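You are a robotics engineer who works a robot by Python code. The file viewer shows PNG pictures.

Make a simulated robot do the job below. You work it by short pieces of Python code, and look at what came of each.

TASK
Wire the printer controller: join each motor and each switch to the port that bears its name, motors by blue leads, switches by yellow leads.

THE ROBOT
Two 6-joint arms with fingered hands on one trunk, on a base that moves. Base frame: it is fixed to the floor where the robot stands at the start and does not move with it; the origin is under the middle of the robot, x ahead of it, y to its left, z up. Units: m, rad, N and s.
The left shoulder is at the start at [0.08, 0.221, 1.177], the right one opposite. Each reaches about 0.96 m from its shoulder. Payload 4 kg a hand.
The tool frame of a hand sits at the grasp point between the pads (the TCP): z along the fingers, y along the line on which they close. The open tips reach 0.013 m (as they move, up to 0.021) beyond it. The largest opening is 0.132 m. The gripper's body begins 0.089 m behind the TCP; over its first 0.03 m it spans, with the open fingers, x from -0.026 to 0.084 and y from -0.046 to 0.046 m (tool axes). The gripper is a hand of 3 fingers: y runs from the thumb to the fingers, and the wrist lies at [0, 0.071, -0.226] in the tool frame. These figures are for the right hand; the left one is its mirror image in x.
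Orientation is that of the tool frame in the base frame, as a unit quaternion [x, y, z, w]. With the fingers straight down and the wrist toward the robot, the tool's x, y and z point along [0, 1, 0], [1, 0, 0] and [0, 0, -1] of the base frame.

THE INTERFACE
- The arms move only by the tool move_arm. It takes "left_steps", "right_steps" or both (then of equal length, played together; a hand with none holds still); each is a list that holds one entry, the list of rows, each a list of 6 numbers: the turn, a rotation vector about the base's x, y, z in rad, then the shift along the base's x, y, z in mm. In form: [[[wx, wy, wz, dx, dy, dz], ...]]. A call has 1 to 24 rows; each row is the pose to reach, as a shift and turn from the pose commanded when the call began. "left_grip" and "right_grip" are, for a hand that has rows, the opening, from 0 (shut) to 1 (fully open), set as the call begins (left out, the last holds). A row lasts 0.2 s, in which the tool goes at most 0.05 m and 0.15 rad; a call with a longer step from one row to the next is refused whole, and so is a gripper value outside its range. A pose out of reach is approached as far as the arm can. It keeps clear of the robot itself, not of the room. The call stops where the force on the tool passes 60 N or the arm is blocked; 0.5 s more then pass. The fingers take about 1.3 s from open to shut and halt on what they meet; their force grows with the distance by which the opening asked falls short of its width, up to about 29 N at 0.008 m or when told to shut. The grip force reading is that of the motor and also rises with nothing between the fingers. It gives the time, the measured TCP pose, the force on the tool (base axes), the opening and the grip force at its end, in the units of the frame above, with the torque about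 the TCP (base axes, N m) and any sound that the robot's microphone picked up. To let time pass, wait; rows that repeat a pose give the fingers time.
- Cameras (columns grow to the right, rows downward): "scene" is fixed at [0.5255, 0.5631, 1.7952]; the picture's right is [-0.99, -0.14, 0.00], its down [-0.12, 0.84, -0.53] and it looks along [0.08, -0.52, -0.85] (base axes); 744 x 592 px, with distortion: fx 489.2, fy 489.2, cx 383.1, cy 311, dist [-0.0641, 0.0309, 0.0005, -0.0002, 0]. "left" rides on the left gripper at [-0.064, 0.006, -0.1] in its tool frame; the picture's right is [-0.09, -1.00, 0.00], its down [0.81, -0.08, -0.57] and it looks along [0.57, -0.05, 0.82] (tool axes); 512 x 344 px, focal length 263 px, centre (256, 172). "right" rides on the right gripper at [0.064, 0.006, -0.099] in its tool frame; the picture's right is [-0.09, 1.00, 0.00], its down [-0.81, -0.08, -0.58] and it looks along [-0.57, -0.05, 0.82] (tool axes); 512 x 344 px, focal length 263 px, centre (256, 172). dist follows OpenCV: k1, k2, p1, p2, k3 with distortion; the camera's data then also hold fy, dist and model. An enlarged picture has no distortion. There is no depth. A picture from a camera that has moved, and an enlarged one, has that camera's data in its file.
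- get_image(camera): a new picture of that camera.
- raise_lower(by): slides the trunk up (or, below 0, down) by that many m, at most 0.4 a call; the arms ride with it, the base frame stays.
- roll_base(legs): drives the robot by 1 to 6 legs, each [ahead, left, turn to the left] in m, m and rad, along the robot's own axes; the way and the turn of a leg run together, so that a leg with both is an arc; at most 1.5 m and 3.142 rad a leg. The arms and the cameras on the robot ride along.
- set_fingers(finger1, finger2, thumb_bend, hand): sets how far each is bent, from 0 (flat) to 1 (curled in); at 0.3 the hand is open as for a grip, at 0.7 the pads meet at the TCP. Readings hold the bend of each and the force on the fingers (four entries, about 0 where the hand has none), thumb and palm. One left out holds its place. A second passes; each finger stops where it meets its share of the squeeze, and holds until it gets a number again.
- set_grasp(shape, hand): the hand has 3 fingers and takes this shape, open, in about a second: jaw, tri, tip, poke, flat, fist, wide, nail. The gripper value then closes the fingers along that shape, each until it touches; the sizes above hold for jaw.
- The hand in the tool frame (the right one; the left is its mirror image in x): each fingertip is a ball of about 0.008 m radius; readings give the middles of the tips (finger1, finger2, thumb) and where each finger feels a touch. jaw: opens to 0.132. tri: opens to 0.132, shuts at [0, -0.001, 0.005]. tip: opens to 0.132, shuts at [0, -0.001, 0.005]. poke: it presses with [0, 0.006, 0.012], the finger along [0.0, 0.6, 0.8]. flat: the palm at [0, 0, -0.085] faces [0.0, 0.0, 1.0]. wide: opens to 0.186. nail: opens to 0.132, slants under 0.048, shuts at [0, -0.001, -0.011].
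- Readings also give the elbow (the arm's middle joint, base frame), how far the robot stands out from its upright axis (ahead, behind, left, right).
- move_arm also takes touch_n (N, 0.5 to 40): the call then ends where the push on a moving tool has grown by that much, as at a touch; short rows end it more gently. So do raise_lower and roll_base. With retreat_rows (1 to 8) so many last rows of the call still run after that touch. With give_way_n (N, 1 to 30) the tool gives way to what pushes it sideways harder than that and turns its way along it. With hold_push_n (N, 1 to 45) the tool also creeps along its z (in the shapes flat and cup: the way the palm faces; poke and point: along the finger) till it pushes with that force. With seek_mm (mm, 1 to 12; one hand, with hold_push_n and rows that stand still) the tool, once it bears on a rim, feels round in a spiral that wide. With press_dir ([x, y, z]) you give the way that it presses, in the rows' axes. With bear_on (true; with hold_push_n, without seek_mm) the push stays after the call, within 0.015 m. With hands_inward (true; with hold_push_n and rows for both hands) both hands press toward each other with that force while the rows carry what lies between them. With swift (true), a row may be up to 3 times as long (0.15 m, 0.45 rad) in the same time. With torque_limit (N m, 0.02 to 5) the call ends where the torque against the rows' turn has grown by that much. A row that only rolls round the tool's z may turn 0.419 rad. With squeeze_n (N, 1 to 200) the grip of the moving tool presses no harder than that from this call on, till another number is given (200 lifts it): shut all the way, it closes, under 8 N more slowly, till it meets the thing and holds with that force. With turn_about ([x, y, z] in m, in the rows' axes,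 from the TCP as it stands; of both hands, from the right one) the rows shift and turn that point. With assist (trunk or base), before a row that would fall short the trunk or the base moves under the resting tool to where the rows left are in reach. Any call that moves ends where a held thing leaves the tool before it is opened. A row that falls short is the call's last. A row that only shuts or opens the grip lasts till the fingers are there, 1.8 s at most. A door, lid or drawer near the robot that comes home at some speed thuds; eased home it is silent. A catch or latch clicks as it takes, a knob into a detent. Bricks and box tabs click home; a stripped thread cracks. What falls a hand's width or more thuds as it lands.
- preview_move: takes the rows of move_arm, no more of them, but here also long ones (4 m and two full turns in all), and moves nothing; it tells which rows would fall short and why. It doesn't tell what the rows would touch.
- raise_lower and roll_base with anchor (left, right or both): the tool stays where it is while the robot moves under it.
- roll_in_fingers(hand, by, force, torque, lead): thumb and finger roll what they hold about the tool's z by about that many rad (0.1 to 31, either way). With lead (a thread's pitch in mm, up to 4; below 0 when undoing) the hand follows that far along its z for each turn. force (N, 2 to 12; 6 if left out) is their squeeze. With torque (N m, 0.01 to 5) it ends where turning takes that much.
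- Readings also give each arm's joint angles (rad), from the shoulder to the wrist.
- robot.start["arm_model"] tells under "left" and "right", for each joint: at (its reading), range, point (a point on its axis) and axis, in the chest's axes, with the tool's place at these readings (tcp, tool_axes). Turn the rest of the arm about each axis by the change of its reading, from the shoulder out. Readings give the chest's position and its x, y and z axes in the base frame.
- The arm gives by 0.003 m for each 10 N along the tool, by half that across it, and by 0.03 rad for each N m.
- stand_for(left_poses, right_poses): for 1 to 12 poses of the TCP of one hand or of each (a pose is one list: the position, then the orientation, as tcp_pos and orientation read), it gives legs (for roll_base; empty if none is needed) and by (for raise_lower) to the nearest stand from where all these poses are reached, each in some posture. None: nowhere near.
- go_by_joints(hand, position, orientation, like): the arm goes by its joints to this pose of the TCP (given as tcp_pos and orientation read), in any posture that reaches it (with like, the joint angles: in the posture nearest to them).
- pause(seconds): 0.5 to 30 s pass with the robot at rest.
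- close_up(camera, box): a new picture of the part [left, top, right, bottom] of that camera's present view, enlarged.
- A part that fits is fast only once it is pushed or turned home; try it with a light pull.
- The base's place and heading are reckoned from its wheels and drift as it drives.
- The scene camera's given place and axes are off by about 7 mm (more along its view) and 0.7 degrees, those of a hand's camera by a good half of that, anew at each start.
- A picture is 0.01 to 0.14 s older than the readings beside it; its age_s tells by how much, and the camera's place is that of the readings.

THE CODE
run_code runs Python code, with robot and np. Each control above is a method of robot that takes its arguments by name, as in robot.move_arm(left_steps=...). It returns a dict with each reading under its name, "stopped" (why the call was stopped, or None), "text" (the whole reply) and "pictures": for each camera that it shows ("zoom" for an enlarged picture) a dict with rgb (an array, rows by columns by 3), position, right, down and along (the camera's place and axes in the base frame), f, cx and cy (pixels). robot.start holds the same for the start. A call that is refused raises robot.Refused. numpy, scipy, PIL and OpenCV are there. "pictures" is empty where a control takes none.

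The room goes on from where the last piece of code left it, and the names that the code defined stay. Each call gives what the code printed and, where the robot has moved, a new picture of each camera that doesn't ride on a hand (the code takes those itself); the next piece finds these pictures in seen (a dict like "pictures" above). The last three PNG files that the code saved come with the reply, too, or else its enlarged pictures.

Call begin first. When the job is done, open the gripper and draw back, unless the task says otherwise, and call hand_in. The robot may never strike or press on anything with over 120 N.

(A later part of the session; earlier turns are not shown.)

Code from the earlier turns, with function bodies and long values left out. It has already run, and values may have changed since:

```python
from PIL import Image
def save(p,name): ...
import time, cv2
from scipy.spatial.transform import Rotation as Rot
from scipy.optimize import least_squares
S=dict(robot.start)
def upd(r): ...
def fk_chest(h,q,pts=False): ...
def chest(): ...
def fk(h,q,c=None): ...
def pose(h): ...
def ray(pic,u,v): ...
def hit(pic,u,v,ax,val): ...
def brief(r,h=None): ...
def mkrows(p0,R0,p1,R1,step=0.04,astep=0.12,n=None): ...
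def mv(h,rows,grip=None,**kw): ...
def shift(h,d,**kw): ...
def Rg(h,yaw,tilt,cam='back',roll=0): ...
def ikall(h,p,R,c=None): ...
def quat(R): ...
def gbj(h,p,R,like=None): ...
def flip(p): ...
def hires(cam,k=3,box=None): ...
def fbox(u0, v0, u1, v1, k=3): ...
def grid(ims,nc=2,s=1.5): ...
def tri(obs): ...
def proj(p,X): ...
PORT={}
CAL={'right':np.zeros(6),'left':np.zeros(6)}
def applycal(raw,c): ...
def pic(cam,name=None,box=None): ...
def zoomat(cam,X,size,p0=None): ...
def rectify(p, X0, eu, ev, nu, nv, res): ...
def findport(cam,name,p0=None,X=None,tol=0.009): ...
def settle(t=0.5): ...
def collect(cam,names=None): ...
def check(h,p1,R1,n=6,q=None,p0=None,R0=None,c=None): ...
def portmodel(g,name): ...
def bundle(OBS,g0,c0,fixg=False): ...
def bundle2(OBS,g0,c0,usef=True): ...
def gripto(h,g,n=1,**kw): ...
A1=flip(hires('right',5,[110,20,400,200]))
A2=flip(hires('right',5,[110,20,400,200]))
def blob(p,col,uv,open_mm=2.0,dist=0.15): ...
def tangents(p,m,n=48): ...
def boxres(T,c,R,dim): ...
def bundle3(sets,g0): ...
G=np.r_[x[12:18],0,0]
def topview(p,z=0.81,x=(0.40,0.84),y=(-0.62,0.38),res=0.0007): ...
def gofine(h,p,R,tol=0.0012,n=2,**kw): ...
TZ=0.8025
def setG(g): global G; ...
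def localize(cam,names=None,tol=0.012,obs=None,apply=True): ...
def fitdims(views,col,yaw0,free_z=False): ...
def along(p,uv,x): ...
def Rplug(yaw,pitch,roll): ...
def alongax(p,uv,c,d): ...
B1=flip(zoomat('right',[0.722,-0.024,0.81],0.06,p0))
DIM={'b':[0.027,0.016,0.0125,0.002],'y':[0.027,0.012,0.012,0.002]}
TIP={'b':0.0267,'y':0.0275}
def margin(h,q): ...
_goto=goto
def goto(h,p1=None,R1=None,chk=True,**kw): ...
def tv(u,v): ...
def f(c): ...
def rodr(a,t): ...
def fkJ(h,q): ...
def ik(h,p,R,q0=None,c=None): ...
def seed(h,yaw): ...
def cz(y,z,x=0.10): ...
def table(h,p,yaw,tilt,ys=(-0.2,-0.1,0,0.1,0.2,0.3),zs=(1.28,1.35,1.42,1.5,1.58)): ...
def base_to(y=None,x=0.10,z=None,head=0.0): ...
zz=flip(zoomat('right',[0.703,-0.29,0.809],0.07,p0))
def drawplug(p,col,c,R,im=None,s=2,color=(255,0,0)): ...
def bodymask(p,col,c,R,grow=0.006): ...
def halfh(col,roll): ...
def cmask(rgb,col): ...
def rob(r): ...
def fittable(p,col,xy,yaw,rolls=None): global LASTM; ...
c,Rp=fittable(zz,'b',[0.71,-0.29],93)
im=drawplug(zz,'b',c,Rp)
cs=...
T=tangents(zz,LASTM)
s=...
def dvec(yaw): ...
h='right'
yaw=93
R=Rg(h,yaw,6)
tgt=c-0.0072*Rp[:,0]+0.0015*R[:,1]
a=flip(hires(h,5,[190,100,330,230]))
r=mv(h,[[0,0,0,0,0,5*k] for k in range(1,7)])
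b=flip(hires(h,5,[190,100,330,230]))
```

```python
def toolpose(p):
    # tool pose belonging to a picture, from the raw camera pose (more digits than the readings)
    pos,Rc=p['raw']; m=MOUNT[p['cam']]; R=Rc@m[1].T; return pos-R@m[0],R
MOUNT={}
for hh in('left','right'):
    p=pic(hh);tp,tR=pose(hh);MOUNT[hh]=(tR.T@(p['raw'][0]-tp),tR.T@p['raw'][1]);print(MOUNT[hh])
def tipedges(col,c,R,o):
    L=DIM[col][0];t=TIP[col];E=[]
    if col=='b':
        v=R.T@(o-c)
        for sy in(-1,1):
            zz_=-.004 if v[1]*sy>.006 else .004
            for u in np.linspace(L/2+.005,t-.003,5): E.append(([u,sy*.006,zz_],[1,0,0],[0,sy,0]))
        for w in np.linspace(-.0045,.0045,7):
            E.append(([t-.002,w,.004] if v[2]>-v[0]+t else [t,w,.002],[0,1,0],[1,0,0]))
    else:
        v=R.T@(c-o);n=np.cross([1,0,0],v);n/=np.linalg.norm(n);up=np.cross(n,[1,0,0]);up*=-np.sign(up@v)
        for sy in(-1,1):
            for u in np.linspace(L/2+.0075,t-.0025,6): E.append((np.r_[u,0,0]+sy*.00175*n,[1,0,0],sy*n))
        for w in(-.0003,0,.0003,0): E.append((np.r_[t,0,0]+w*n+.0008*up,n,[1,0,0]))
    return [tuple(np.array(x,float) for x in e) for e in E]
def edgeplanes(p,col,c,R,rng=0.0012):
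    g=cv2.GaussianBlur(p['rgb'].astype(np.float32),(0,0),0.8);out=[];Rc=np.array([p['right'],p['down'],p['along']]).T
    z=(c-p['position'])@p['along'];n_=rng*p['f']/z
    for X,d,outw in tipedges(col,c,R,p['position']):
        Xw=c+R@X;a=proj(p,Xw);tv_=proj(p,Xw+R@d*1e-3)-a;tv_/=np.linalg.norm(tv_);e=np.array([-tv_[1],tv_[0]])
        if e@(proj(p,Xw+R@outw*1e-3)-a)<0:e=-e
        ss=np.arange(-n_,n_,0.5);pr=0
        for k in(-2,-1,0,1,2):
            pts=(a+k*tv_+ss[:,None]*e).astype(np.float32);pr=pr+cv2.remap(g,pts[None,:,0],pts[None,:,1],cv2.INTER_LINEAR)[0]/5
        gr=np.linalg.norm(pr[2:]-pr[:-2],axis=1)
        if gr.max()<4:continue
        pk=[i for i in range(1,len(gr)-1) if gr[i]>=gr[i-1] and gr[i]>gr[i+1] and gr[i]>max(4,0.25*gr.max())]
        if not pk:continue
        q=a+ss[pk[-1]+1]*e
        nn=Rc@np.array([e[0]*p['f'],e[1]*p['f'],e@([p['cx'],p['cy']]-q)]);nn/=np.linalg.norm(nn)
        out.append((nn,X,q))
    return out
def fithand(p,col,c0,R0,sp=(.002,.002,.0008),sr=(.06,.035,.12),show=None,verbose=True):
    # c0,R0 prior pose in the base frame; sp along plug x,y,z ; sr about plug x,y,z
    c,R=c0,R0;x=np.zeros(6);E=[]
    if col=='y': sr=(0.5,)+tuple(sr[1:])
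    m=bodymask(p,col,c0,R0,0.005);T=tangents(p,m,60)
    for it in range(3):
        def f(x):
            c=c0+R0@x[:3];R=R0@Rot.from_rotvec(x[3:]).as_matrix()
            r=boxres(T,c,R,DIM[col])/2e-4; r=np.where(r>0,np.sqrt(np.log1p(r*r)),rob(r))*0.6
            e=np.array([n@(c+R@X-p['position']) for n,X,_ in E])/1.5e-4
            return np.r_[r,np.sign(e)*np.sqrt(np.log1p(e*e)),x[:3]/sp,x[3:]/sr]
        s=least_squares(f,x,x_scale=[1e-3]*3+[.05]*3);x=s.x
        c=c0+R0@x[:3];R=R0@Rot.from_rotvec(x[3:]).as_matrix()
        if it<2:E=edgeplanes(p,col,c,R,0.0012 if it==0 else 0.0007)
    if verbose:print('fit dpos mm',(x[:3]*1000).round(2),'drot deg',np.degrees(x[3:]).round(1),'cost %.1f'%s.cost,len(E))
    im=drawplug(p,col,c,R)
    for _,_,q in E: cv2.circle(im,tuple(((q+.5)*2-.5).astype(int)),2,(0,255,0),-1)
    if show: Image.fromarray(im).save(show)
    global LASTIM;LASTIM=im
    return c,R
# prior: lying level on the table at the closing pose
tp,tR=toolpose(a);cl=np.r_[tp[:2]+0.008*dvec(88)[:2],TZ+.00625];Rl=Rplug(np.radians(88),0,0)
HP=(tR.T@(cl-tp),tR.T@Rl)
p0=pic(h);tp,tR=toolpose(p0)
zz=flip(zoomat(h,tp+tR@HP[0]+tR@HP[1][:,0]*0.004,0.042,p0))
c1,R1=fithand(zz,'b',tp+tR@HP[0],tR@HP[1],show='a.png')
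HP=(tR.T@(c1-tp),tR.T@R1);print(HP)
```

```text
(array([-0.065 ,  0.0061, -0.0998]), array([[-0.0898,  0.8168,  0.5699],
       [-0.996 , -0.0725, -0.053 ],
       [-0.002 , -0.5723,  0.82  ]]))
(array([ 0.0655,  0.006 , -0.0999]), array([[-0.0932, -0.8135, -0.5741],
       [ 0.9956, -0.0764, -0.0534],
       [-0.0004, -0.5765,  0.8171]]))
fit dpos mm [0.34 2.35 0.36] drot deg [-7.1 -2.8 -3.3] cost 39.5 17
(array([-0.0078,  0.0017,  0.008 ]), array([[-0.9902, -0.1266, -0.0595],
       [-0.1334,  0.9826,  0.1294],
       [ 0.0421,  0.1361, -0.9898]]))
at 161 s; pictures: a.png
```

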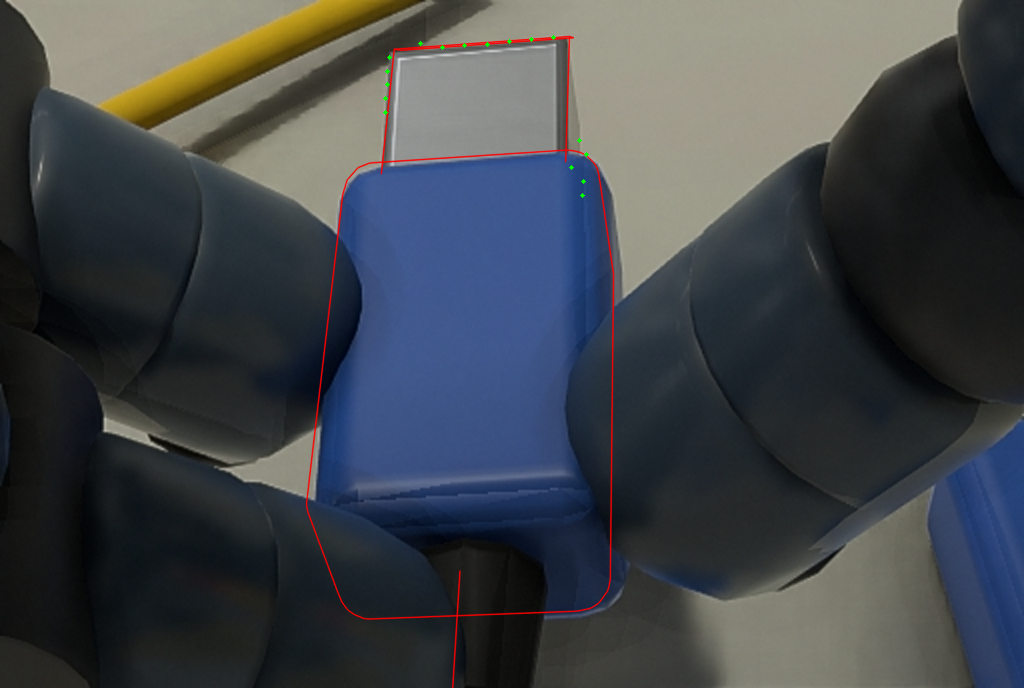

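```python
MD={'b':dict(L=.027,W=.016,H=.0125,r=.002,t=.0267,w=.012,h=.008,ch=.002,b0=.0042,b1=.003,bl=.023),
    'y':dict(L=.027,W=.012,H=.012,r=.002,t=.0275,w=.0035,h=.0035,ch=.002,b0=.0042,b1=.003,bl=.023)}
def coreX(md,key):
    kind=key[0]
    if kind=='B': return np.array(key[1])*(np.array([md['L'],md['W'],md['H']])/2-md['r']),md['r']
    if kind=='M': # metal long edges: s along, sy, sz
        return np.array([md['L']/2+key[1]*(md['t']-md['ch']-md['L']/2),key[2]*(md['w']/2-.0004),key[3]*(md['h']/2-.0004)]),.0004
    if kind=='F': # cross edges at the tip: s across, which(0 shoulder,1 nose), sz
        return np.array([md['t']-md['ch']*(1-key[2]),key[1]*md['w']/2,key[3]*(md['h']/2-md['ch']*key[2])]),0.
    if kind=='P': return np.array([md['L']/2+key[1]*(md['t']-md['ch']-md['L']/2),0,0]),md['w']/2
    if kind=='T': return np.array([md['t']-.0009,0,0]),.0012
    if kind=='K': return np.array([-md['L']/2-key[1]*(md['bl']-md['L']/2),0,0]),md['b0']+key[1]*(md['b1']-md['b0'])
def samples(col,c,R,o,occ=()):
    md=MD[col];v=R.T@(o-c);out=[];I=np.eye(3)
    def add(key,d,test):
        X,r=coreX(md,key);n=np.cross(d,X-v);n/=np.linalg.norm(n)
        for sg in(1,-1):
            if test(sg*n): out.append((key,X+sg*n*r,d,sg*n))
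    for ax in range(3):
        j,k=[a for a in range(3) if a!=ax]
        for sj in(-1,1):
            for sk in(-1,1):
                for s in np.linspace(-.97,.97,(13,9,5)[ax]):
                    u=np.zeros(3);u[ax]=s;u[j]=sj;u[k]=sk
                    add(('B',tuple(u)),I[ax],lambda n:n[j]*sj>=0 and n[k]*sk>=0)
    if col=='b':
        for sy in(-1,1):
            for sz in(-1,1):
                for s in np.linspace(.1,.97,9): add(('M',s,sy,sz),I[0],lambda n:n[1]*sy>=0 and n[2]*sz>=0)
        for sz in(-1,1):
            for s in np.linspace(-.85,.85,9):
                add(('F',s,0,sz),I[1],lambda n:n[0]>=0 and n[2]*sz>=n[0])
                add(('F',s,1,sz),I[1],lambda n:n[2]*sz>=0 and n[0]>n[2]*sz)
    else:
        for s in np.linspace(.1,.97,11): add(('P',s),I[0],lambda n:True)
        for a in(-.25,0,0,.25):
            d=np.cross(I[0],v);d/=np.linalg.norm(d);add(('T',),d+a*I[0],lambda n:n[0]>0)
    for s in np.linspace(.35,.9,5): add(('K',s),I[0],lambda n:True)
    res=[];hb=np.array([md['L'],md['W'],md['H']])/2
    for key,X,d,n in out:
        seg=X+(v-X)/np.linalg.norm(v-X)*np.linspace(.0005,.05,60)[:,None]
        if key[0]!='B' and (np.abs(seg)<hb+.0004).all(1).any():continue
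        if key[0]=='B' and ((seg[:,0]<-hb[0])&(seg[:,0]>-.06)&(np.hypot(seg[:,1],seg[:,2])<.0052)).any():continue
        Xw=c+R@X;segw=c+seg@R.T;bad=False
        for C,rad in occ:
            if (np.linalg.norm(segw[:,None]-C[None],axis=2)<rad).any():bad=True;break
        if not bad:res.append((key,Xw,R@d,R@n))
    return res
def fingers_occ(h,tp,tR):
    occ=[]
    for i,t in enumerate(S[h+'_fingertips']):
        d=np.array([0,.85,-.5]) if i<2 else np.array([0,-.65,-.75])
        occ.append((tp+(np.array(t)+np.linspace(0,.035,8)[:,None]*d)@tR.T,.0095))
    return occ
def measure(p,sm,rng):
    if 'g' not in p: p['g']=cv2.GaussianBlur(np.sqrt(p['rgb'].astype(np.float32))*16,(0,0),0.8)
    g=p['g'];Rc=np.array([p['right'],p['down'],p['along']]).T;out=[];H,W=g.shape[:2]
    if not sm:return out
    Xw=np.array([s[1] for s in sm]);A=proj(p,Xw);Tn=proj(p,Xw+1e-3*np.array([s[2] for s in sm]))-A;N=proj(p,Xw+1e-3*np.array([s[3] for s in sm]))-A
    z=(Xw.mean(0)-p['position'])@p['along'];n_=max(2.5,rng*p['f']/z);ss=np.arange(-n_,n_+.01,0.5)
    for s,a,t_,nn in zip(sm,A,Tn,N):
        if not(4<a[0]<W-4 and 4<a[1]<H-4):continue
        t_=t_/np.linalg.norm(t_);e=np.array([-t_[1],t_[0]]);e*=np.sign(e@nn)
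        pts=(a+np.arange(-3,4)[:,None,None]*t_+ss[None,:,None]*e).astype(np.float32)
        pr=cv2.remap(g,pts[...,0],pts[...,1],cv2.INTER_LINEAR,borderMode=cv2.BORDER_REPLICATE).mean(0)
        gr=np.linalg.norm(pr[2:]-pr[:-2],axis=1)
        i=np.nonzero((gr[1:-1]>=gr[:-2])&(gr[1:-1]>gr[2:])&(gr[1:-1]>max(2.5,0.2*gr.max())))[0]+1
        if len(i)==0: out.append((s[0],None,None,None,None));continue
        qs=a+ss[i+1][:,None]*e
        ns=np.c_[np.tile(e*p['f'],(len(i),1)),([p['cx'],p['cy']]-qs)@e]@Rc.T;ns/=np.linalg.norm(ns,axis=1)[:,None]
        out.append((s[0],ns,np.minimum(1,gr[i]/gr.max())**.5*np.minimum(1,gr[i]/10)**.5,qs,p['position']))
    return out
def edgefit(views,col,c0,R0,sp,sr,x0=None,dims=(),rngs=(.0015,.0008,.0005),sigs=(.0006,.0003,.00015)):
    # views: list of (pic, occluders)
    md=dict(MD[col]);x=np.r_[np.zeros(6) if x0 is None else x0,[md[k] for k in dims]];sp=np.array(sp);sr=np.array(sr);keep=MD[col]
    for rng,sig in zip(rngs,sigs):
        c=c0+R0@x[:3];R=R0@Rot.from_rotvec(x[3:6]).as_matrix();md.update(zip(dims,x[6:]));MD[col]=md
        M=[(vi,m) for vi,(p,occ) in enumerate(views) for m in measure(p,samples(col,c,R,p['position'],occ),rng)];MD[col]=keep
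        ntot=len(M);M=[(vi,m) for vi,m in M if m[1] is not None]
        for inner in range(3):
            c=c0+R0@x[:3];R=R0@Rot.from_rotvec(x[3:6]).as_matrix();md.update(zip(dims,x[6:]));sel=[];score=0
            for vi,(key,ns,w,qs,o) in M:
                X,r=coreX(md,key);d=ns@(c+R@X-o)+r;sc=w/(1+(d/(1.5*sig))**2);j=np.argmax(sc);score+=sc[j];sel.append((key,ns[j],w[j],qs[j],o,vi))
            Nn=np.array([s[1] for s in sel]);Wt=np.array([s[2]*(0.5 if s[0][0]=='K' else 1) for s in sel]);O=np.array([s[4] for s in sel])
            XR=[coreX(md,s[0]) for s in sel];Xc=np.array([a for a,b in XR]);rr=np.array([b for a,b in XR])
            def f(x):
                X_,r_=Xc,rr
                if dims:
                    md.update(zip(dims,x[6:]));XR=[coreX(md,s[0]) for s in sel];X_=np.array([a for a,b in XR]);r_=np.array([b for a,b in XR])
                R=R0@cv2.Rodrigues(x[3:6])[0];d=(((c0+R0@x[:3]+X_@R.T-O)*Nn).sum(1)+r_)/sig
                return np.r_[Wt*np.sign(d)*np.sqrt(np.log1p(d*d))*(0.00015/sig)**.3,x[:3]/sp,x[3:6]/sr,(x[6:]-[keep[k] for k in dims])/.002]
            x=least_squares(f,x,x_scale=[1e-3]*3+[.05]*3+[1e-3]*len(dims),max_nfev=8).x
    c=c0+R0@x[:3];R=R0@Rot.from_rotvec(x[3:6]).as_matrix()
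    q=score/max(ntot,1)
    return dict(c=c,R=R,x=x,q=q,tot=q*60-0.5*np.sum((x[:3]/sp)**2)-0.5*np.sum((x[3:6]/sr)**2),sel=sel,n=ntot,dims=dict(zip(dims,x[6:])))
def showfit(p,col,F,vi=0,s=2):
    im=cv2.resize(p['rgb'],None,fx=s,fy=s,interpolation=cv2.INTER_CUBIC)
    for k,X,d,n in samples(col,F['c'],F['R'],p['position']):
        a,b=[tuple((((proj(p,X+d*e)+.5)*s-.5)*16).astype(int)) for e in(-.0005,.0005)];cv2.line(im,a,b,(255,0,0),1,cv2.LINE_AA,4)
    for s_ in F['sel']:
        if s_[5]==vi: cv2.circle(im,tuple(((s_[3]+.5)*s-.5).round().astype(int)),1,(0,255,0),-1)
    return im
t=time.time();ims=[]
def crop(p,X,size):
    uv=proj(p,X);z=(X-p['position'])@p['along'];w=int(size*p['f']/z/2);H,W=p['rgb'].shape[:2]
    l,t_=int(max(0,uv[0]-w)),int(max(0,uv[1]-w*.7));q={k:v for k,v in p.items() if k!='g'};q.update(rgb=p['rgb'][t_:int(uv[1]+w*.7),l:int(uv[0]+w)],cx=p['cx']-l,cy=p['cy']-t_);return q
for p,xy_,yw in((A1,[.7096,-.289],94),(A2,[.7096,-.289],94),(B1,[.7142,-.021],-52)):
    p=dict(p)
    if 'raw' not in p: continue
    pos,Rc=applycal(p['raw'],CAL['right']);sg=-1 if p.get('flipped') else 1;p.update(position=pos,right=sg*Rc[:,0],down=sg*Rc[:,1],along=Rc[:,2])
    c_,R_=fittable(p,'b',xy_,yw);p=crop(p,c_,.07)
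    F=edgefit([(p,())],'b',c_,R_,(.002,.002,.0002),(.005,.005,.05),dims=('L','W','H','r','t','w','h','b0','b1'));print(F['q'],F['x'][:6],{k:round(v*1000,2) for k,v in F['dims'].items()})
    ims.append(showfit(p,'b',F,s=700/p['rgb'].shape[1]))
print(time.time()-t)
Image.fromarray(grid(ims,2,1)).save('a.png')
```

```text
plug [ 0.711  -0.2904  0.8085] yaw 93.9 roll 0.5 pitch 0.1 res mm 0.23
0.7631063360212399 [0.0001 0.0001 0.     0.0006 0.0001 0.0001] {'L': np.float64(26.78), 'W': np.float64(16.47), 'H': np.float64(14.17), 'r': np.float64(2.69), 't': np.float64(26.51), 'w': np.float64(11.42), 'h': np.float64(8.81), 'b0': np.float64(4.41), 'b1': np.float64(2.97)}
plug [ 0.7117 -0.2935  0.8086] yaw 94.4 roll 0.2 pitch 0.7 res mm 0.44
0.8234083208133514 [ 0.0013  0.0003 -0.      0.0017 -0.0011 -0.0106] {'L': np.float64(27.3), 'W': np.float64(16.14), 'H': np.float64(13.8), 'r': np.float64(2.0), 't': np.float64(25.94), 'w': np.float64(11.26), 'h': np.float64(9.35), 'b0': np.float64(4.26), 'b1': np.float64(3.57)}
plug [ 0.7147 -0.0206  0.8108] yaw -40.6 roll 8.5 pitch -0.2 res mm 0.68
0.42748180124734037 [ 0.0003 -0.0006 -0.      0.0002 -0.     -0.0017] {'L': np.float64(26.5), 'W': np.float64(17.03), 'H': np.float64(13.11), 'r': np.float64(1.31), 't': np.float64(27.04), 'w': np.float64(11.83), 'h': np.float64(7.85), 'b0': np.float64(3.85), 'b1': np.float64(3.17)}
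2.427838087081909
at 161 s; pictures: a.png
```

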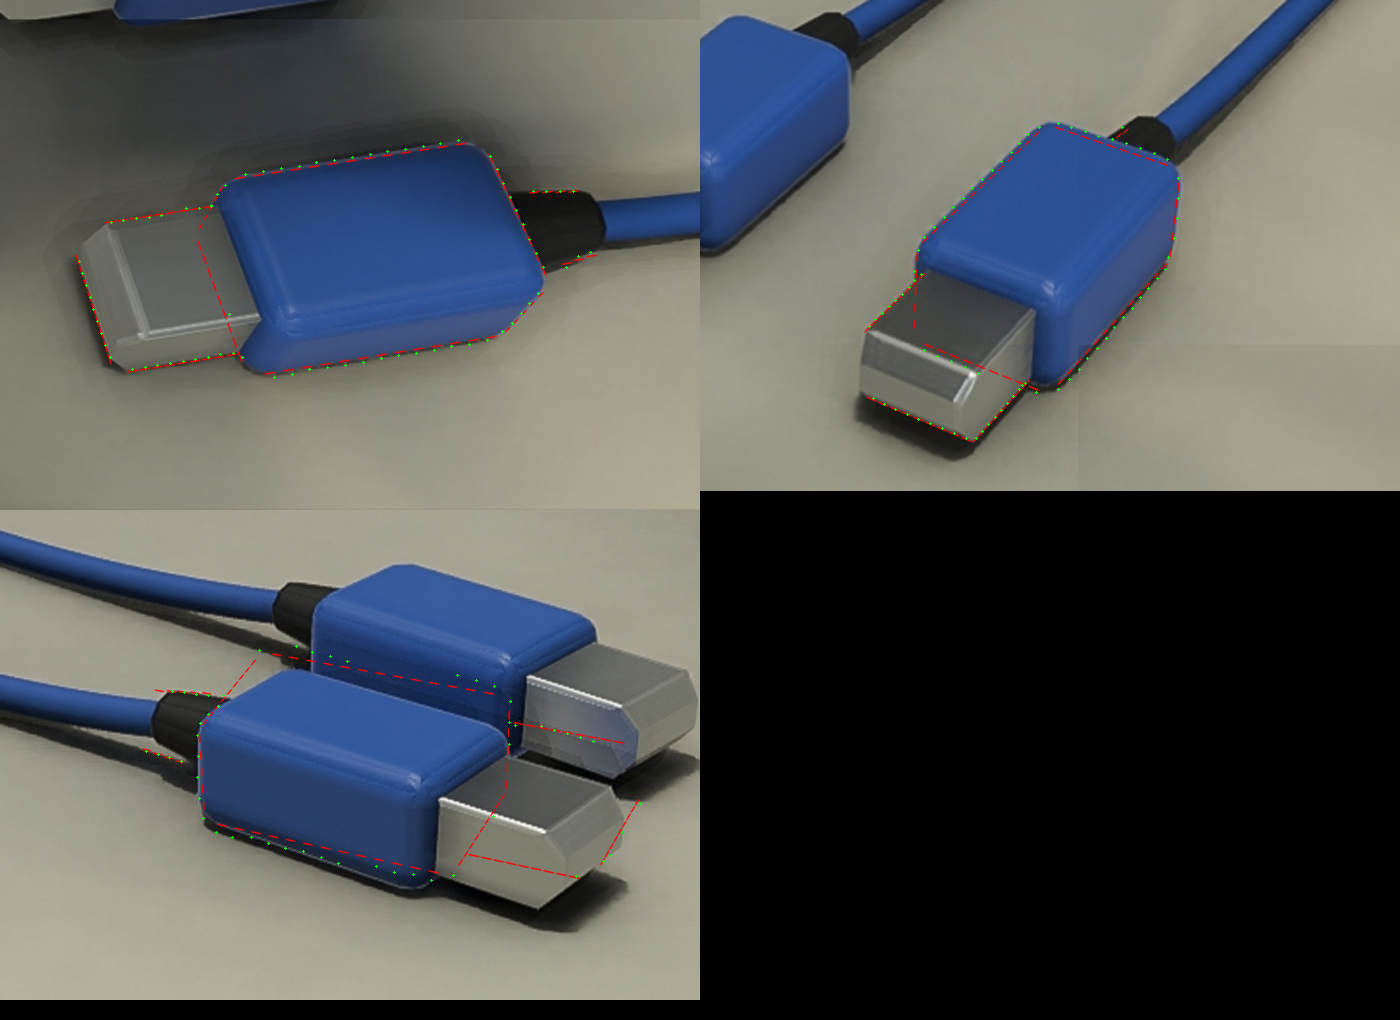

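```python
MD['b'].update(L=.027,W=.0163,H=.0136,r=.0022,t=.0263,w=.0115,h=.0086,b0=.0043,b1=.0031)
shift('right',[-0.02,0,0.04],quiet=True)
goto('left',[0.45,0.15,0.97],Rg('left',0,25),quiet=True)
goto('left',[0.645,-0.17,0.91],Rg('left',-65,30));settle()
def handview(h,col,size=0.046):
    p0=pic(h);tp,tR=toolpose(p0);c=tp+tR@HP[0];R=tR@HP[1]
    return flip(zoomat(h,c+R[:,0]*0.003,size,p0)),c,R,fingers_occ(h,tp,tR),tp,tR
zz,c0,R0,occ,tp,tR=handview('right','b')
zl=flip(zoomat('left',c0+R0[:,0]*0.008,0.04))
Fs=[edgefit([(zz,occ)],'b',c0,R0,(.002,.002,.0008),(.12,.04,.12),x0=[0,0,0,ro,0,ya]) for ro in(-.15,0,.1) for ya in(-.03,.03)]
for F in Fs:print(round(F['q'],2),F['x'][:3]*1000,np.degrees(F['x'][3:6]))
F=max(Fs,key=lambda F:F['tot'])
Image.fromarray(grid([showfit(zz,'b',F,s=1.5),showfit(zl,'b',F,1,s=1.5)],2,1)).save('a.png')
```

```text
left p [0.3207, 0.2055, 0.9158] F [0.2, 0.5, -0.6] T [0.01, 0.02, 0.02] w 0.1321 g 0.0 ff [0.0, 0.0, 0.1, 0.0, 0.1, 0.0] q [1.164, -0.62, 0.0, 2.412, -0.112, -1.578, -1.508]
  txt: left hand out of reach, approached as far as the arm can: row 1 (row 1: the arm would meet the robot's body; short by 0.026 m and 0.122 rad) | left joints allow a turn about the tool's z of: [0.0, -0.524]
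Traceback (most recent call last):
  File "code38", line 10, in <module>
    zl=flip(zoomat('left',c0+R0[:,0]*0.008,0.04))
  File "code7", line 22, in flip
    q=dict(p); H,W=p['rgb'].shape[:2]
TypeError: 'NoneType' object is not iterable
at 164 s; pictures: scene, 555_zoom.png
```

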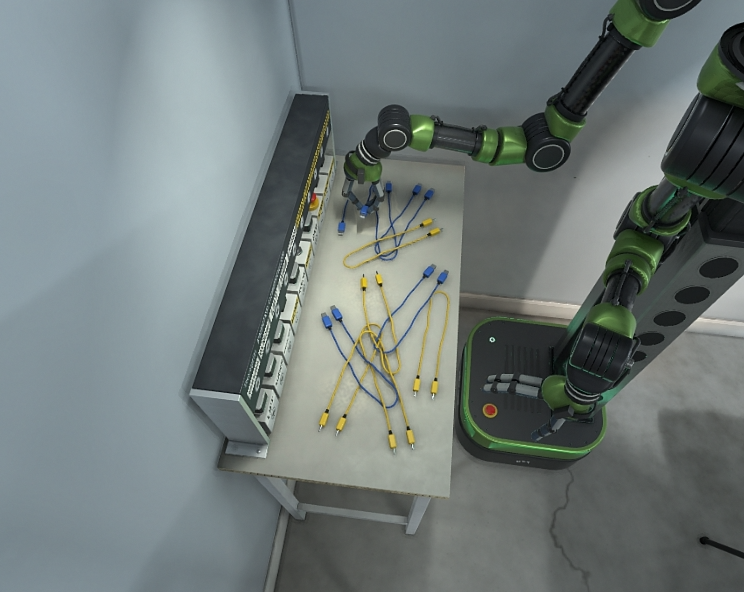

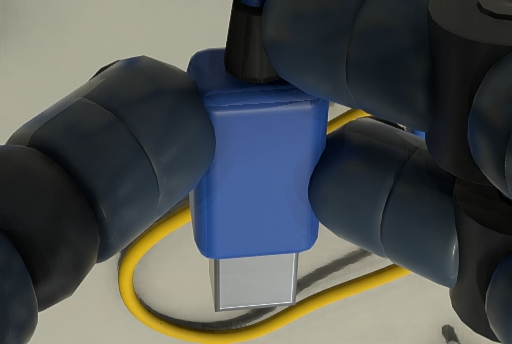

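```python
def follow(h,poses,grip=None,**kw):
    # poses: list of (p,R) close together; sends them as rows
    p0,R0=pose(h);seq=[];pp,RR=p0,R0
    for p,R in poses:
        for row in mkrows(pp,RR,np.array(p),R,kw.get('step',0.04),kw.get('astep',0.12)):
            seq.append((pp+np.array(row[3:])/1000,Rot.from_rotvec(row[:3]).as_matrix()@RR))
        pp,RR=np.array(p),R
    kw.pop('step',0);kw.pop('astep',0)
    i=0
    while i<len(seq):
        ch=[]
        for p,R in seq[i:i+24]:
            w=Rot.from_matrix(R@R0.T).as_rotvec()
            if np.linalg.norm(w)>2.6:break
            ch.append(list(w)+list((p-p0)*1000))
        r=mv(h,ch,grip,**kw);i+=len(ch);p0,R0=seq[i-1]
        if r['stopped'] or 'out of reach' in r['text']: brief(r,h);raise RuntimeError('move ended early')
    return r
def gojoint(h,q1,**kw):
    q0=np.array(S[h+'_joint angles']);n=int(np.abs(q1-q0).max()/0.1)+1
    ps=[fk(h,q0+(q1-q0)*k/n)[:2] for k in range(1,n+1)]
    print('path lowest z',round(min(p[2] for p,R in ps),3),'max x',round(max(p[0] for p,R in ps),3))
    return follow(h,ps,**kw)
def goto(h,p1=None,R1=None,chk=True,**kw):
    p0,R0=pose(h)
    p1=p0 if p1 is None else np.array(p1,float); R1=R0 if R1 is None else R1
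    if chk:
        n=int(max(1,np.linalg.norm(p1-p0)/0.06,Rot.from_matrix(R1@R0.T).magnitude()/0.25))
        e,q=check(h,p1,R1,n)
        if e>0.003: raise RuntimeError('unreachable %s %.4f %s'%(h,e,q.round(2)))
    r=_goto(h,p1,R1,**kw)
    if 'out of reach' in r['text']: brief(r,h);raise RuntimeError('fell short')
    return r
gojoint('left',np.array([1.1,-0.15,0,2.15,-0.1,-1.6,-1.5]))
gojoint('left',np.array([0.2,0.0,0,2.1,-0.4,-1.5,-1.8]))
goto('left',[0.645,-0.17,0.91],Rg('left',-65,30));settle()
zz,c0,R0,occ,tp,tR=handview('right','b')
zl=flip(zoomat('left',c0+R0[:,0]*0.008,0.04))
Fs=[edgefit([(zz,occ)],'b',c0,R0,(.002,.002,.0008),(.12,.04,.12),x0=[0,0,0,ro,0,ya]) for ro in(-.15,0,.1) for ya in(-.03,.03)]
for F in Fs:print(round(F['q'],2),F['x'][:3]*1000,np.degrees(F['x'][3:6]))
F=max(Fs,key=lambda F:F['tot'])
Image.fromarray(grid([showfit(zz,'b',F,s=1.5),showfit(zl,'b',F,1,s=1.5)],2,1)).save('a.png')
```

```text
path lowest z 0.918 max x 0.42
path lowest z 0.959 max x 0.634
left p [0.6417, -0.1728, 0.9092] F [0.1, 0.0, -0.4] T [0.0, 0.02, -0.01] w 0.1321 g 0.1 ff [0.0, 0.0, 0.0, 0.0, 0.0, 0.0] q [-0.375, 0.002, 0.0, 1.836, -0.239, -1.025, -2.096]
  txt: left joints allow a turn about the tool's z of: [0.524, -1.571]
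0.92 [-0.8463 -0.5437  0.1169] [-0.8647 -1.1305  0.4677]
0.93 [-0.8193 -0.538   0.0979] [-0.973  -1.0951  0.4519]
0.93 [-0.8523 -0.5412  0.1228] [-0.8779 -1.1162  0.4529]
0.93 [-0.8677 -0.5511  0.1489] [-1.0514 -1.1328  0.4535]
0.93 [-0.8528 -0.5339  0.1174] [-0.9256 -1.1718  0.4283]
0.92 [-0.7849 -0.5438  0.0663] [-1.0156 -1.122   0.4711]
at 171 s; pictures: scene, a.png
```

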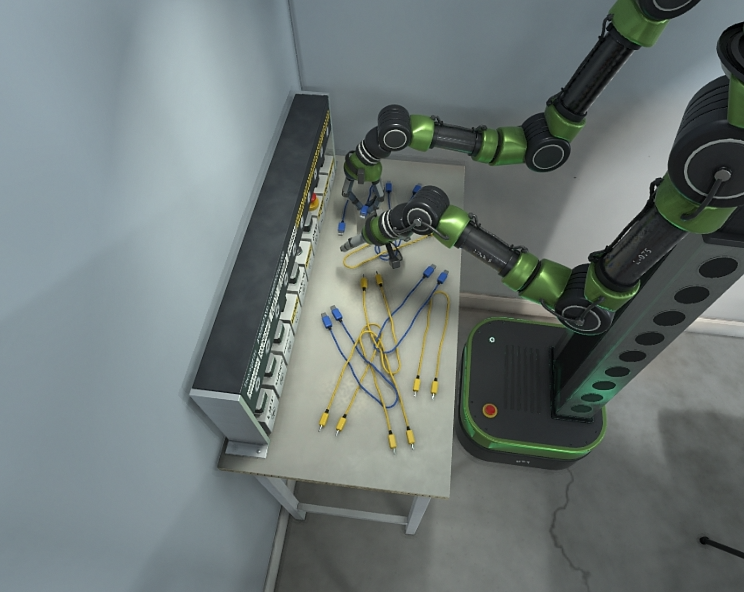

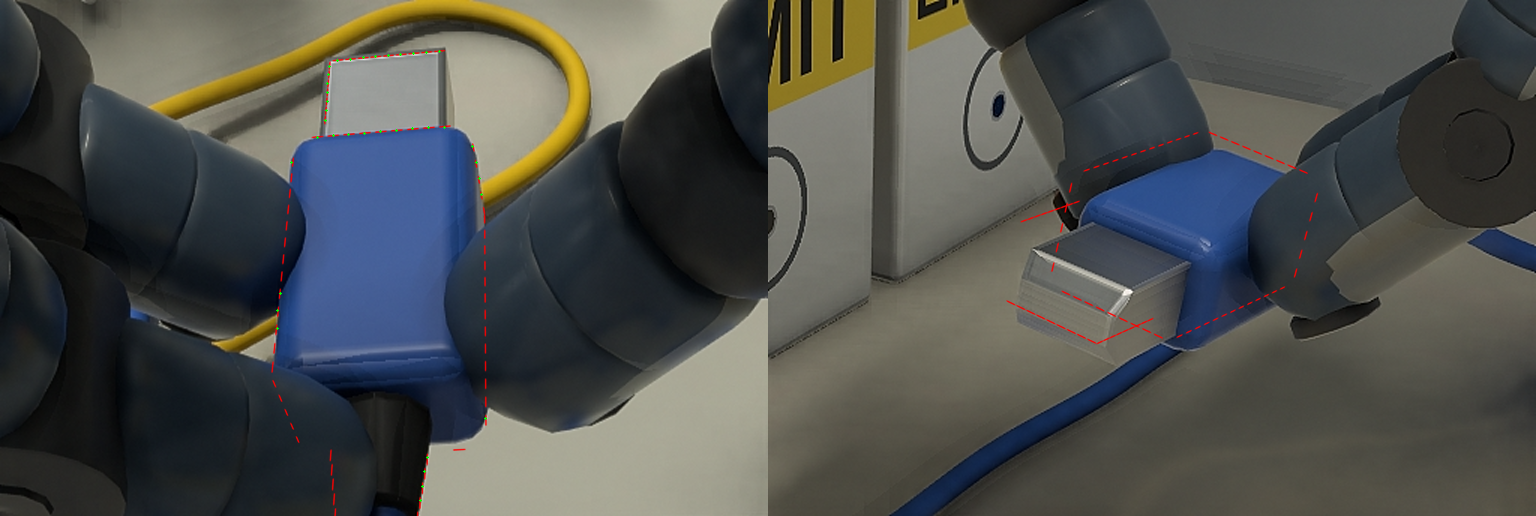

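```python
c1,R1=F['c'],F['R']
best=None
for dz in(-.002,-.001):
  for dy in(-.001,0,.001):
    F2=edgefit([(zl,occ)],'b',c1,R1,(.002,.002,.002),(.05,.05,.05),x0=[0,dy,dz,0,0,0]);print(round(F2['q'],2),F2['x'][:3]*1000,np.degrees(F2['x'][3:6]))
    if best is None or F2['q']>best['q']:best=F2
F2=best
# shift left camera so that both agree, then fit sizes
zl2=dict(zl);zl2['position']=zl['position']-(F2['c']-c1)
F3=edgefit([(zz,occ),(zl2,occ)],'b',c1,R1,(.002,.002,.002),(.05,.05,.05),dims=('L','W','H','r','t','w','h','ch','b0','b1'),rngs=(.0008,.0005,.0004),sigs=(.0003,.0002,.0001))
print(F3['q'],F3['x'][:3]*1000,np.degrees(F3['x'][3:6]),{k:round(float(v)*1000,2) for k,v in F3['dims'].items()})
old=dict(MD['b']);MD['b']=dict(old,**F3['dims'])
Image.fromarray(grid([showfit(zz,'b',F3,s=1.5),showfit(zl2,'b',F3,1,s=1.5)],2,1)).save('a.png');MD['b']=old
```

```text
0.4 [ 2.5688  2.1223 -0.2281] [ 0.9628 -0.0424  0.1695]
0.59 [-0.5108  0.7642 -1.4788] [-1.0783  0.5716  3.906 ]
0.59 [-0.5584  0.7466 -1.4899] [-0.7975  0.6151  3.8636]
0.42 [ 0.708  -1.5306 -0.5193] [-1.4864 -2.1581  0.4314]
0.46 [ 0.3786  1.5541 -0.6966] [-1.3918 -1.9533  2.8322]
0.6 [-1.0071  0.6411 -1.6795] [-0.9166  0.706   3.5136]
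0.5760649763062821 [ 0.3524 -0.0676  0.0279] [0.8011 0.2652 0.4026] {'L': 26.24, 'W': 16.64, 'H': 15.03, 'r': 3.31, 't': 25.93, 'w': 11.23, 'h': 9.47, 'ch': 2.37, 'b0': 4.2, 'b1': 2.9}
at 171 s; pictures: a.png
```

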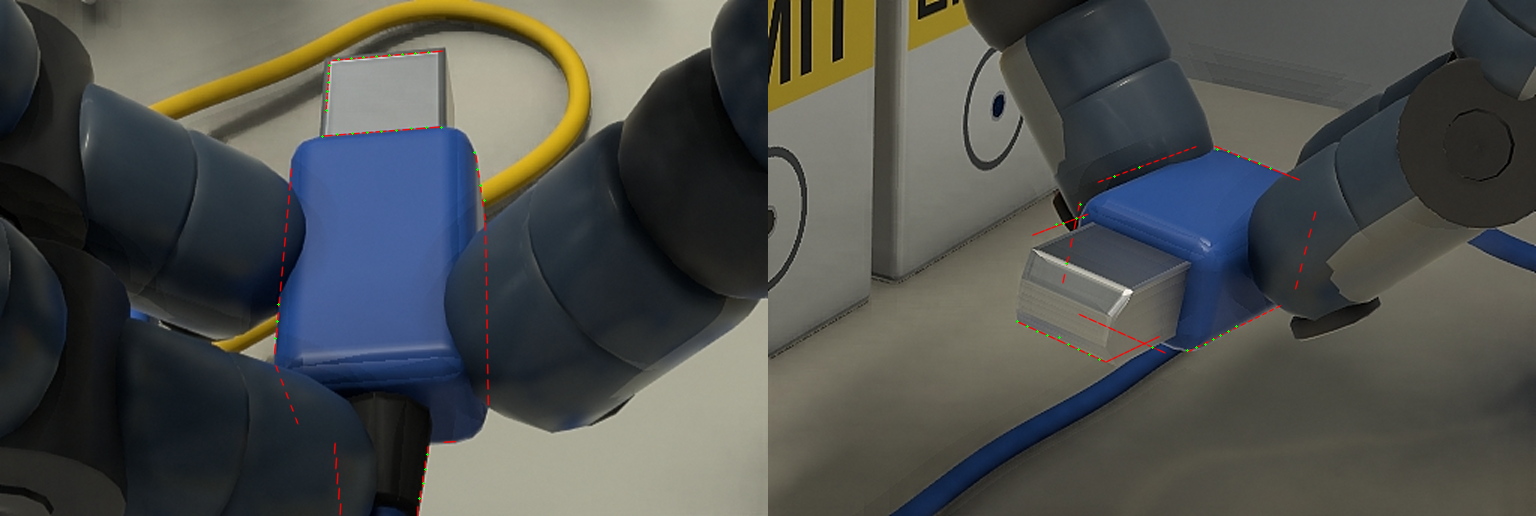

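```python
def cor(d):
    w,hh,ch,t,L2,cz_=d
    return np.array([[t-ch,-w/2,hh/2],[t-ch,w/2,hh/2],[t,-w/2,hh/2-cz_],[t,w/2,hh/2-cz_],[t,-w/2,-hh/2+cz_],[t,w/2,-hh/2+cz_],[L2,w/2,hh/2],[L2,-w/2,hh/2],[L2,w/2,-hh/2]])
uv=(np.array([(1033,249),(1132,290),(1021,279),(1113,317),(1018,322),(1103,360),(1190,262),(1091,223),(1176,338)])-[768,0]+.5)/1.5-.5
def f(x):
    R=R1@Rot.from_rotvec(x[3:6]).as_matrix();X=c1+R1@x[:3]+cor(np.r_[x[6:10],.0135,x[10]])@R.T
    return np.r_[(proj(zl,X)-uv).ravel(),x[:3]/.0015]
s=least_squares(f,np.r_[np.zeros(6),.0115,.0086,.002,.0263,.002],x_scale=1e-3);print(s.x[:3]*1000,np.degrees(s.x[3:6]),s.x[6:]*1000,s.fun.round(1))
print('HP now',tR.T@(c1-tp),tR.T@R1, np.degrees(Rot.from_matrix(R1).as_euler('ZYX')))
print('ray right cam in plug frame',R1.T@(c1-zz['position']),' left',R1.T@(c1-zl['position']))
```

```text
[-0.8907  2.2668 -0.6105] [ 3.2057  5.8187 -1.7492] [11.3752  8.8247  2.4681 25.7918  2.0476] [ 1.9  1.6 -1.1  0.1 -1.5 -0.9  0.1  0.1 -2.4 -1.   3.2  0.5 -2.1 -1.3  1.9  0.1 -0.2  0.6 -0.6  1.5 -0.4]
HP now [-0.0069  0.0013  0.0078] [[-0.9921 -0.118  -0.0421]
 [-0.123   0.9815  0.147 ]
 [ 0.024   0.151  -0.9882]] [85.5133 -4.0169 -7.875 ]
ray right cam in plug frame [ 0.0738  0.0189 -0.0992]  left [-0.2074 -0.1025 -0.0874]
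at 171 s; pictures: none, as the robot has not moved
```

```python
c2=c1+R1@s.x[:3];R2=R1@Rot.from_rotvec(s.x[3:6]).as_matrix()
def fingers_occ(h,tp,tR):
    occ=[]
    for i,t in enumerate(S[h+'_fingertips']):
        d=np.array([0,.85,-.5]) if i<2 else np.array([0,-.65,-.75])
        occ.append((tp+(np.array(t)+d*0.001+np.linspace(0,.035,8)[:,None]*d)@tR.T,.0088))
    return occ
occ=fingers_occ('right',tp,tR)
MD['b'].update(H=.0135,h=.0086,t=.026,ch=.0022)
F2=edgefit([(zl,occ)],'b',c2,R2,(.001,.001,.001),(.06,.06,.06),rngs=(.0007,.0005,.0004),sigs=(.0003,.0002,.0001),dims=('L','W','H','r','t','w','h'))
print(F2['q'],F2['c']-c1,np.degrees(Rot.from_matrix(F2['R']).as_euler('ZYX')),{k:round(float(v)*1000,2) for k,v in F2['dims'].items()})
old=dict(MD['b']);MD['b']=dict(old,**F2['dims'])
i2=showfit(zl,'b',F2,0,s=3)[200:800,400:1200]
Fa=edgefit([(zz,occ)],'b',c1,F2['R'],(.002,.002,.002),(.01,.01,.01));print(Fa['q'],Fa['c']-F2['c'],np.degrees(Fa['x'][3:6]))
Image.fromarray(grid([showfit(zz,'b',Fa,s=2)[:,200:850],i2],2,1)).save('a.png');MD['b']=old
```

```text
0.6291307555575685 [-0.002  -0.0005 -0.001 ] [83.3062  0.1631 -5.3889] {'L': 27.57, 'W': 16.29, 'H': 12.8, 'r': 2.4, 't': 25.76, 'w': 12.24, 'h': 8.29}
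0.5703370940804424 [ 0.0017 -0.0002  0.0024] [-0.5676 -0.2484  0.8466]
at 171 s; pictures: a.png
```

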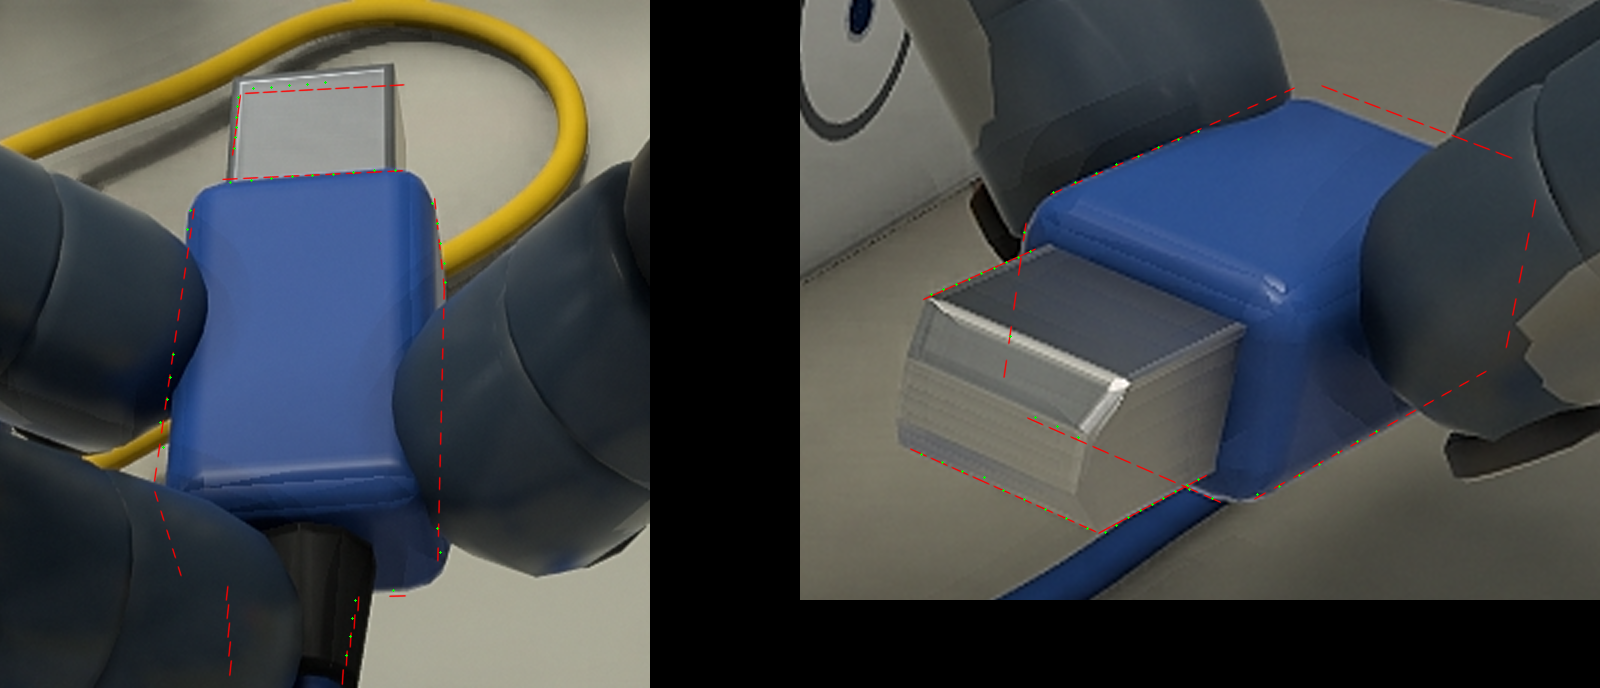

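```python
def cor(d):
    w,hh,ch,t,L2,cz_,cy_=d
    return np.array([[t-ch,-w/2,hh/2],[t-ch,w/2,hh/2],[t,-w/2+cy_,hh/2-cz_],[t,w/2-cy_,hh/2-cz_],[t,-w/2+cy_,-hh/2+cz_],[t,w/2-cy_,-hh/2+cz_],[t-ch,w/2,-hh/2],[L2,w/2,hh/2],[L2,-w/2,hh/2],[L2,w/2,-hh/2]])
uv=(np.array([(925,297),(1132,385),(910,355),(1086,433),(897,422),(1072,495),(1102,534),(1249,325),(1050,243),(1218,470)])+[-400,200]+.5)/3-.5
def f(x):
    R=R1@Rot.from_rotvec(x[3:6]).as_matrix();X=c1+R1@x[:3]+cor(np.r_[x[6:10],.0135,x[10:]])@R.T
    return np.r_[(proj(zl,X)-uv).ravel(),x[:3]/.0015]
s=least_squares(f,np.r_[np.zeros(6),.0115,.0086,.002,.0263,.002,0],x_scale=1e-3);print(s.x[:3]*1000,np.degrees(s.x[3:6]),s.x[6:]*1000,s.fun.round(1))
c2=c1+R1@s.x[:3];R2=R1@Rot.from_rotvec(s.x[3:6]).as_matrix()
MD['b'].update(w=s.x[6],h=s.x[7],ch=s.x[8],t=s.x[9])
F2=edgefit([(zl,occ)],'b',c2,R2,(.001,.001,.001),(.02,.02,.02),rngs=(.0007,.0005,.0004),sigs=(.0003,.0002,.0001),dims=('L','W','H','r'))
print(F2['q'],F2['c']-c1,np.degrees(Rot.from_matrix(F2['R']).as_euler('ZYX')),{k:round(float(v)*1000,2) for k,v in F2['dims'].items()})
old=dict(MD['b']);MD['b']=dict(old,**F2['dims'])
i2=showfit(zl,'b',F2,0,s=3)[200:800,400:1200]
Fa=edgefit([(zz,occ)],'b',c1,R1,(.002,.002,.002),(.05,.05,.05));print(Fa['q'],Fa['c']-F2['c'],np.degrees(Rot.from_matrix(Fa['R']).as_euler('ZYX')))
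Image.fromarray(grid([showfit(zz,'b',Fa,s=2)[:,200:850],i2],2,1)).save('a.png');MD['b']=old
```

```text
[-0.3811  1.694  -1.083 ] [1.0468 1.4195 1.552 ] [11.9245  7.9926  2.0437 27.0005  2.2643  0.8773] [ 0.2  0.1  0.1 -0.2 -0.1  0.5 -0.1 -0.4  0.2 -0.4  0.1  0.6 -0.4 -0.1  0.3  0.1 -0.4 -0.1 -0.  -0.1 -0.3  1.1 -0.7]
0.7143047900278466 [-0.0023  0.0015 -0.0006] [87.2989 -2.7816 -7.6599] {'L': 28.07, 'W': 16.32, 'H': 12.46, 'r': 2.46}
0.8091063651301282 [ 0.0023 -0.0012  0.0008] [85.384  -2.0419 -8.2492]
at 171 s; pictures: a.png
```

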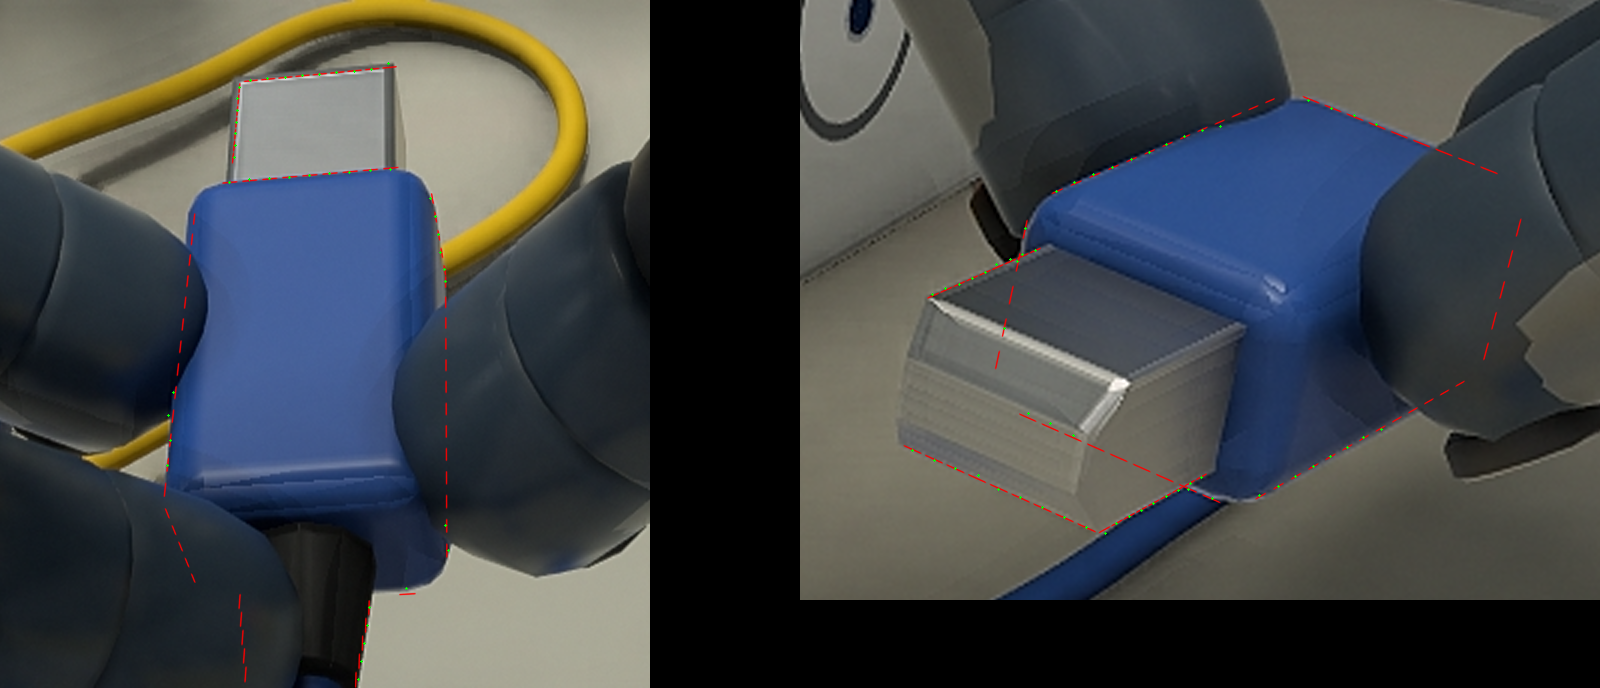

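```python
MD['b'].update(L=.0275,W=.0163,H=.0127,r=.0024,t=.027,w=.012,h=.008,ch=.002)
Fa=edgefit([(zz,occ)],'b',c1,R1@Rot.from_euler('y',1.3,degrees=True).as_matrix(),(.002,.002,.001),(.05,.02,.05));print(Fa['q'],Fa['c']-c1,np.degrees(Rot.from_matrix(Fa['R']).as_euler('ZYX')))
HP=(tR.T@(Fa['c']-tp),tR.T@Fa['R'])
def portR(roll=0,pitch=0): return Rplug(G[2],pitch,roll)
def toolfor(c,R):  # tool pose that puts the held plug at c,R
    tR=R@HP[1].T; return np.array(c)-tR@HP[0],tR
def plugat(name,gap,col,dy=0,dz=0,R=None): # tip gap in front of the face
    R0=portR();R=R0 if R is None else R
    return PORT[name]+R0@[-gap,dy,dz]-R[:,0]*MD[col]['t'],R
def wristclear(h,p,R,q0=None,c=None):
    c=chest() if c is None else c
    q,e=ik(h,p,R,q0,c);_,_,_,P,A=fkJ(h,q);w=c[1]@P[4]+c[0];a=c[1]@A[4];n=portR()[:,0]
    ax=abs(a@n);face=(PORT['uHOME']-w)@n
    pal=(PORT['uHOME']-(p+R@[0,0,-.125]))@n
    return dict(e=round(e,4),m=round(margin(h,q),2),wrist=round(face-.037*np.sqrt(1-ax*ax)-.042*ax,4),wz=round(w[2],3),palm=round(pal-.028,4),q=q.round(2))
pf,Rf=toolfor(*plugat('lRAM',-0.0135,'b'))
print(pf,Rf)
for y in(-0.1,0,0.1,0.2):print(y,wristclear('right',pf,Rf,seed('right',0),cz(y,1.39)))
goto('left',[0.55,0.1,0.97],Rg('left',-20,25),quiet=True)
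follow('right',[(np.array([0.68,-0.25,0.88]),Rg('right',45,6)),(np.array([0.72,-0.21,0.87]),Rf)]);brief({'text':''},'right')
```

```text
0.8709308379024665 [0.0001 0.0005 0.0001] [85.3762 -1.6255 -8.2254]
[ 0.784  -0.2263  0.8333] [[-0.9872 -0.1466  0.0623]
 [-0.1352  0.9781  0.1583]
 [-0.0841  0.1479 -0.9854]]
-0.1 {'e': np.float64(0.0), 'm': np.float64(0.49), 'wrist': np.float64(0.0009), 'wz': np.float64(1.066), 'palm': np.float64(0.0013), 'q': array([-0.22,  0.64,  0.  ,  0.89, -0.55, -1.52, -1.44])}
0 {'e': np.float64(0.0), 'm': np.float64(0.55), 'wrist': np.float64(0.0071), 'wz': np.float64(1.066), 'palm': np.float64(0.0013), 'q': array([-0.05,  0.59,  0.  ,  0.98, -0.54, -1.46, -1.61])}
0.1 {'e': np.float64(0.0), 'm': np.float64(0.64), 'wrist': np.float64(0.003), 'wz': np.float64(1.066), 'palm': np.float64(0.0013), 'q': array([ 0.12,  0.61,  0.  ,  0.96, -0.52, -1.37, -1.75])}
0.2 {'e': np.float64(0.0), 'm': np.float64(0.51), 'wrist': np.float64(-0.001), 'wz': np.float64(1.066), 'palm': np.float64(0.0013), 'q': array([ 0.29,  0.69,  0.  ,  0.81, -0.5 , -1.23, -1.87])}
right p [0.7185, -0.2084, 0.871] F [-1.2, -0.8, 0.5] T [-0.01, 0.04, 0.01] w 0.0111 g 20.0 ff [6.6, 10.9, 0.0, 0.0, 19.2, 0.0] q [-0.417, 0.52, 0.0, 1.117, -0.56, -1.696, -1.325]
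  txt:
at 176 s; pictures: scene
```

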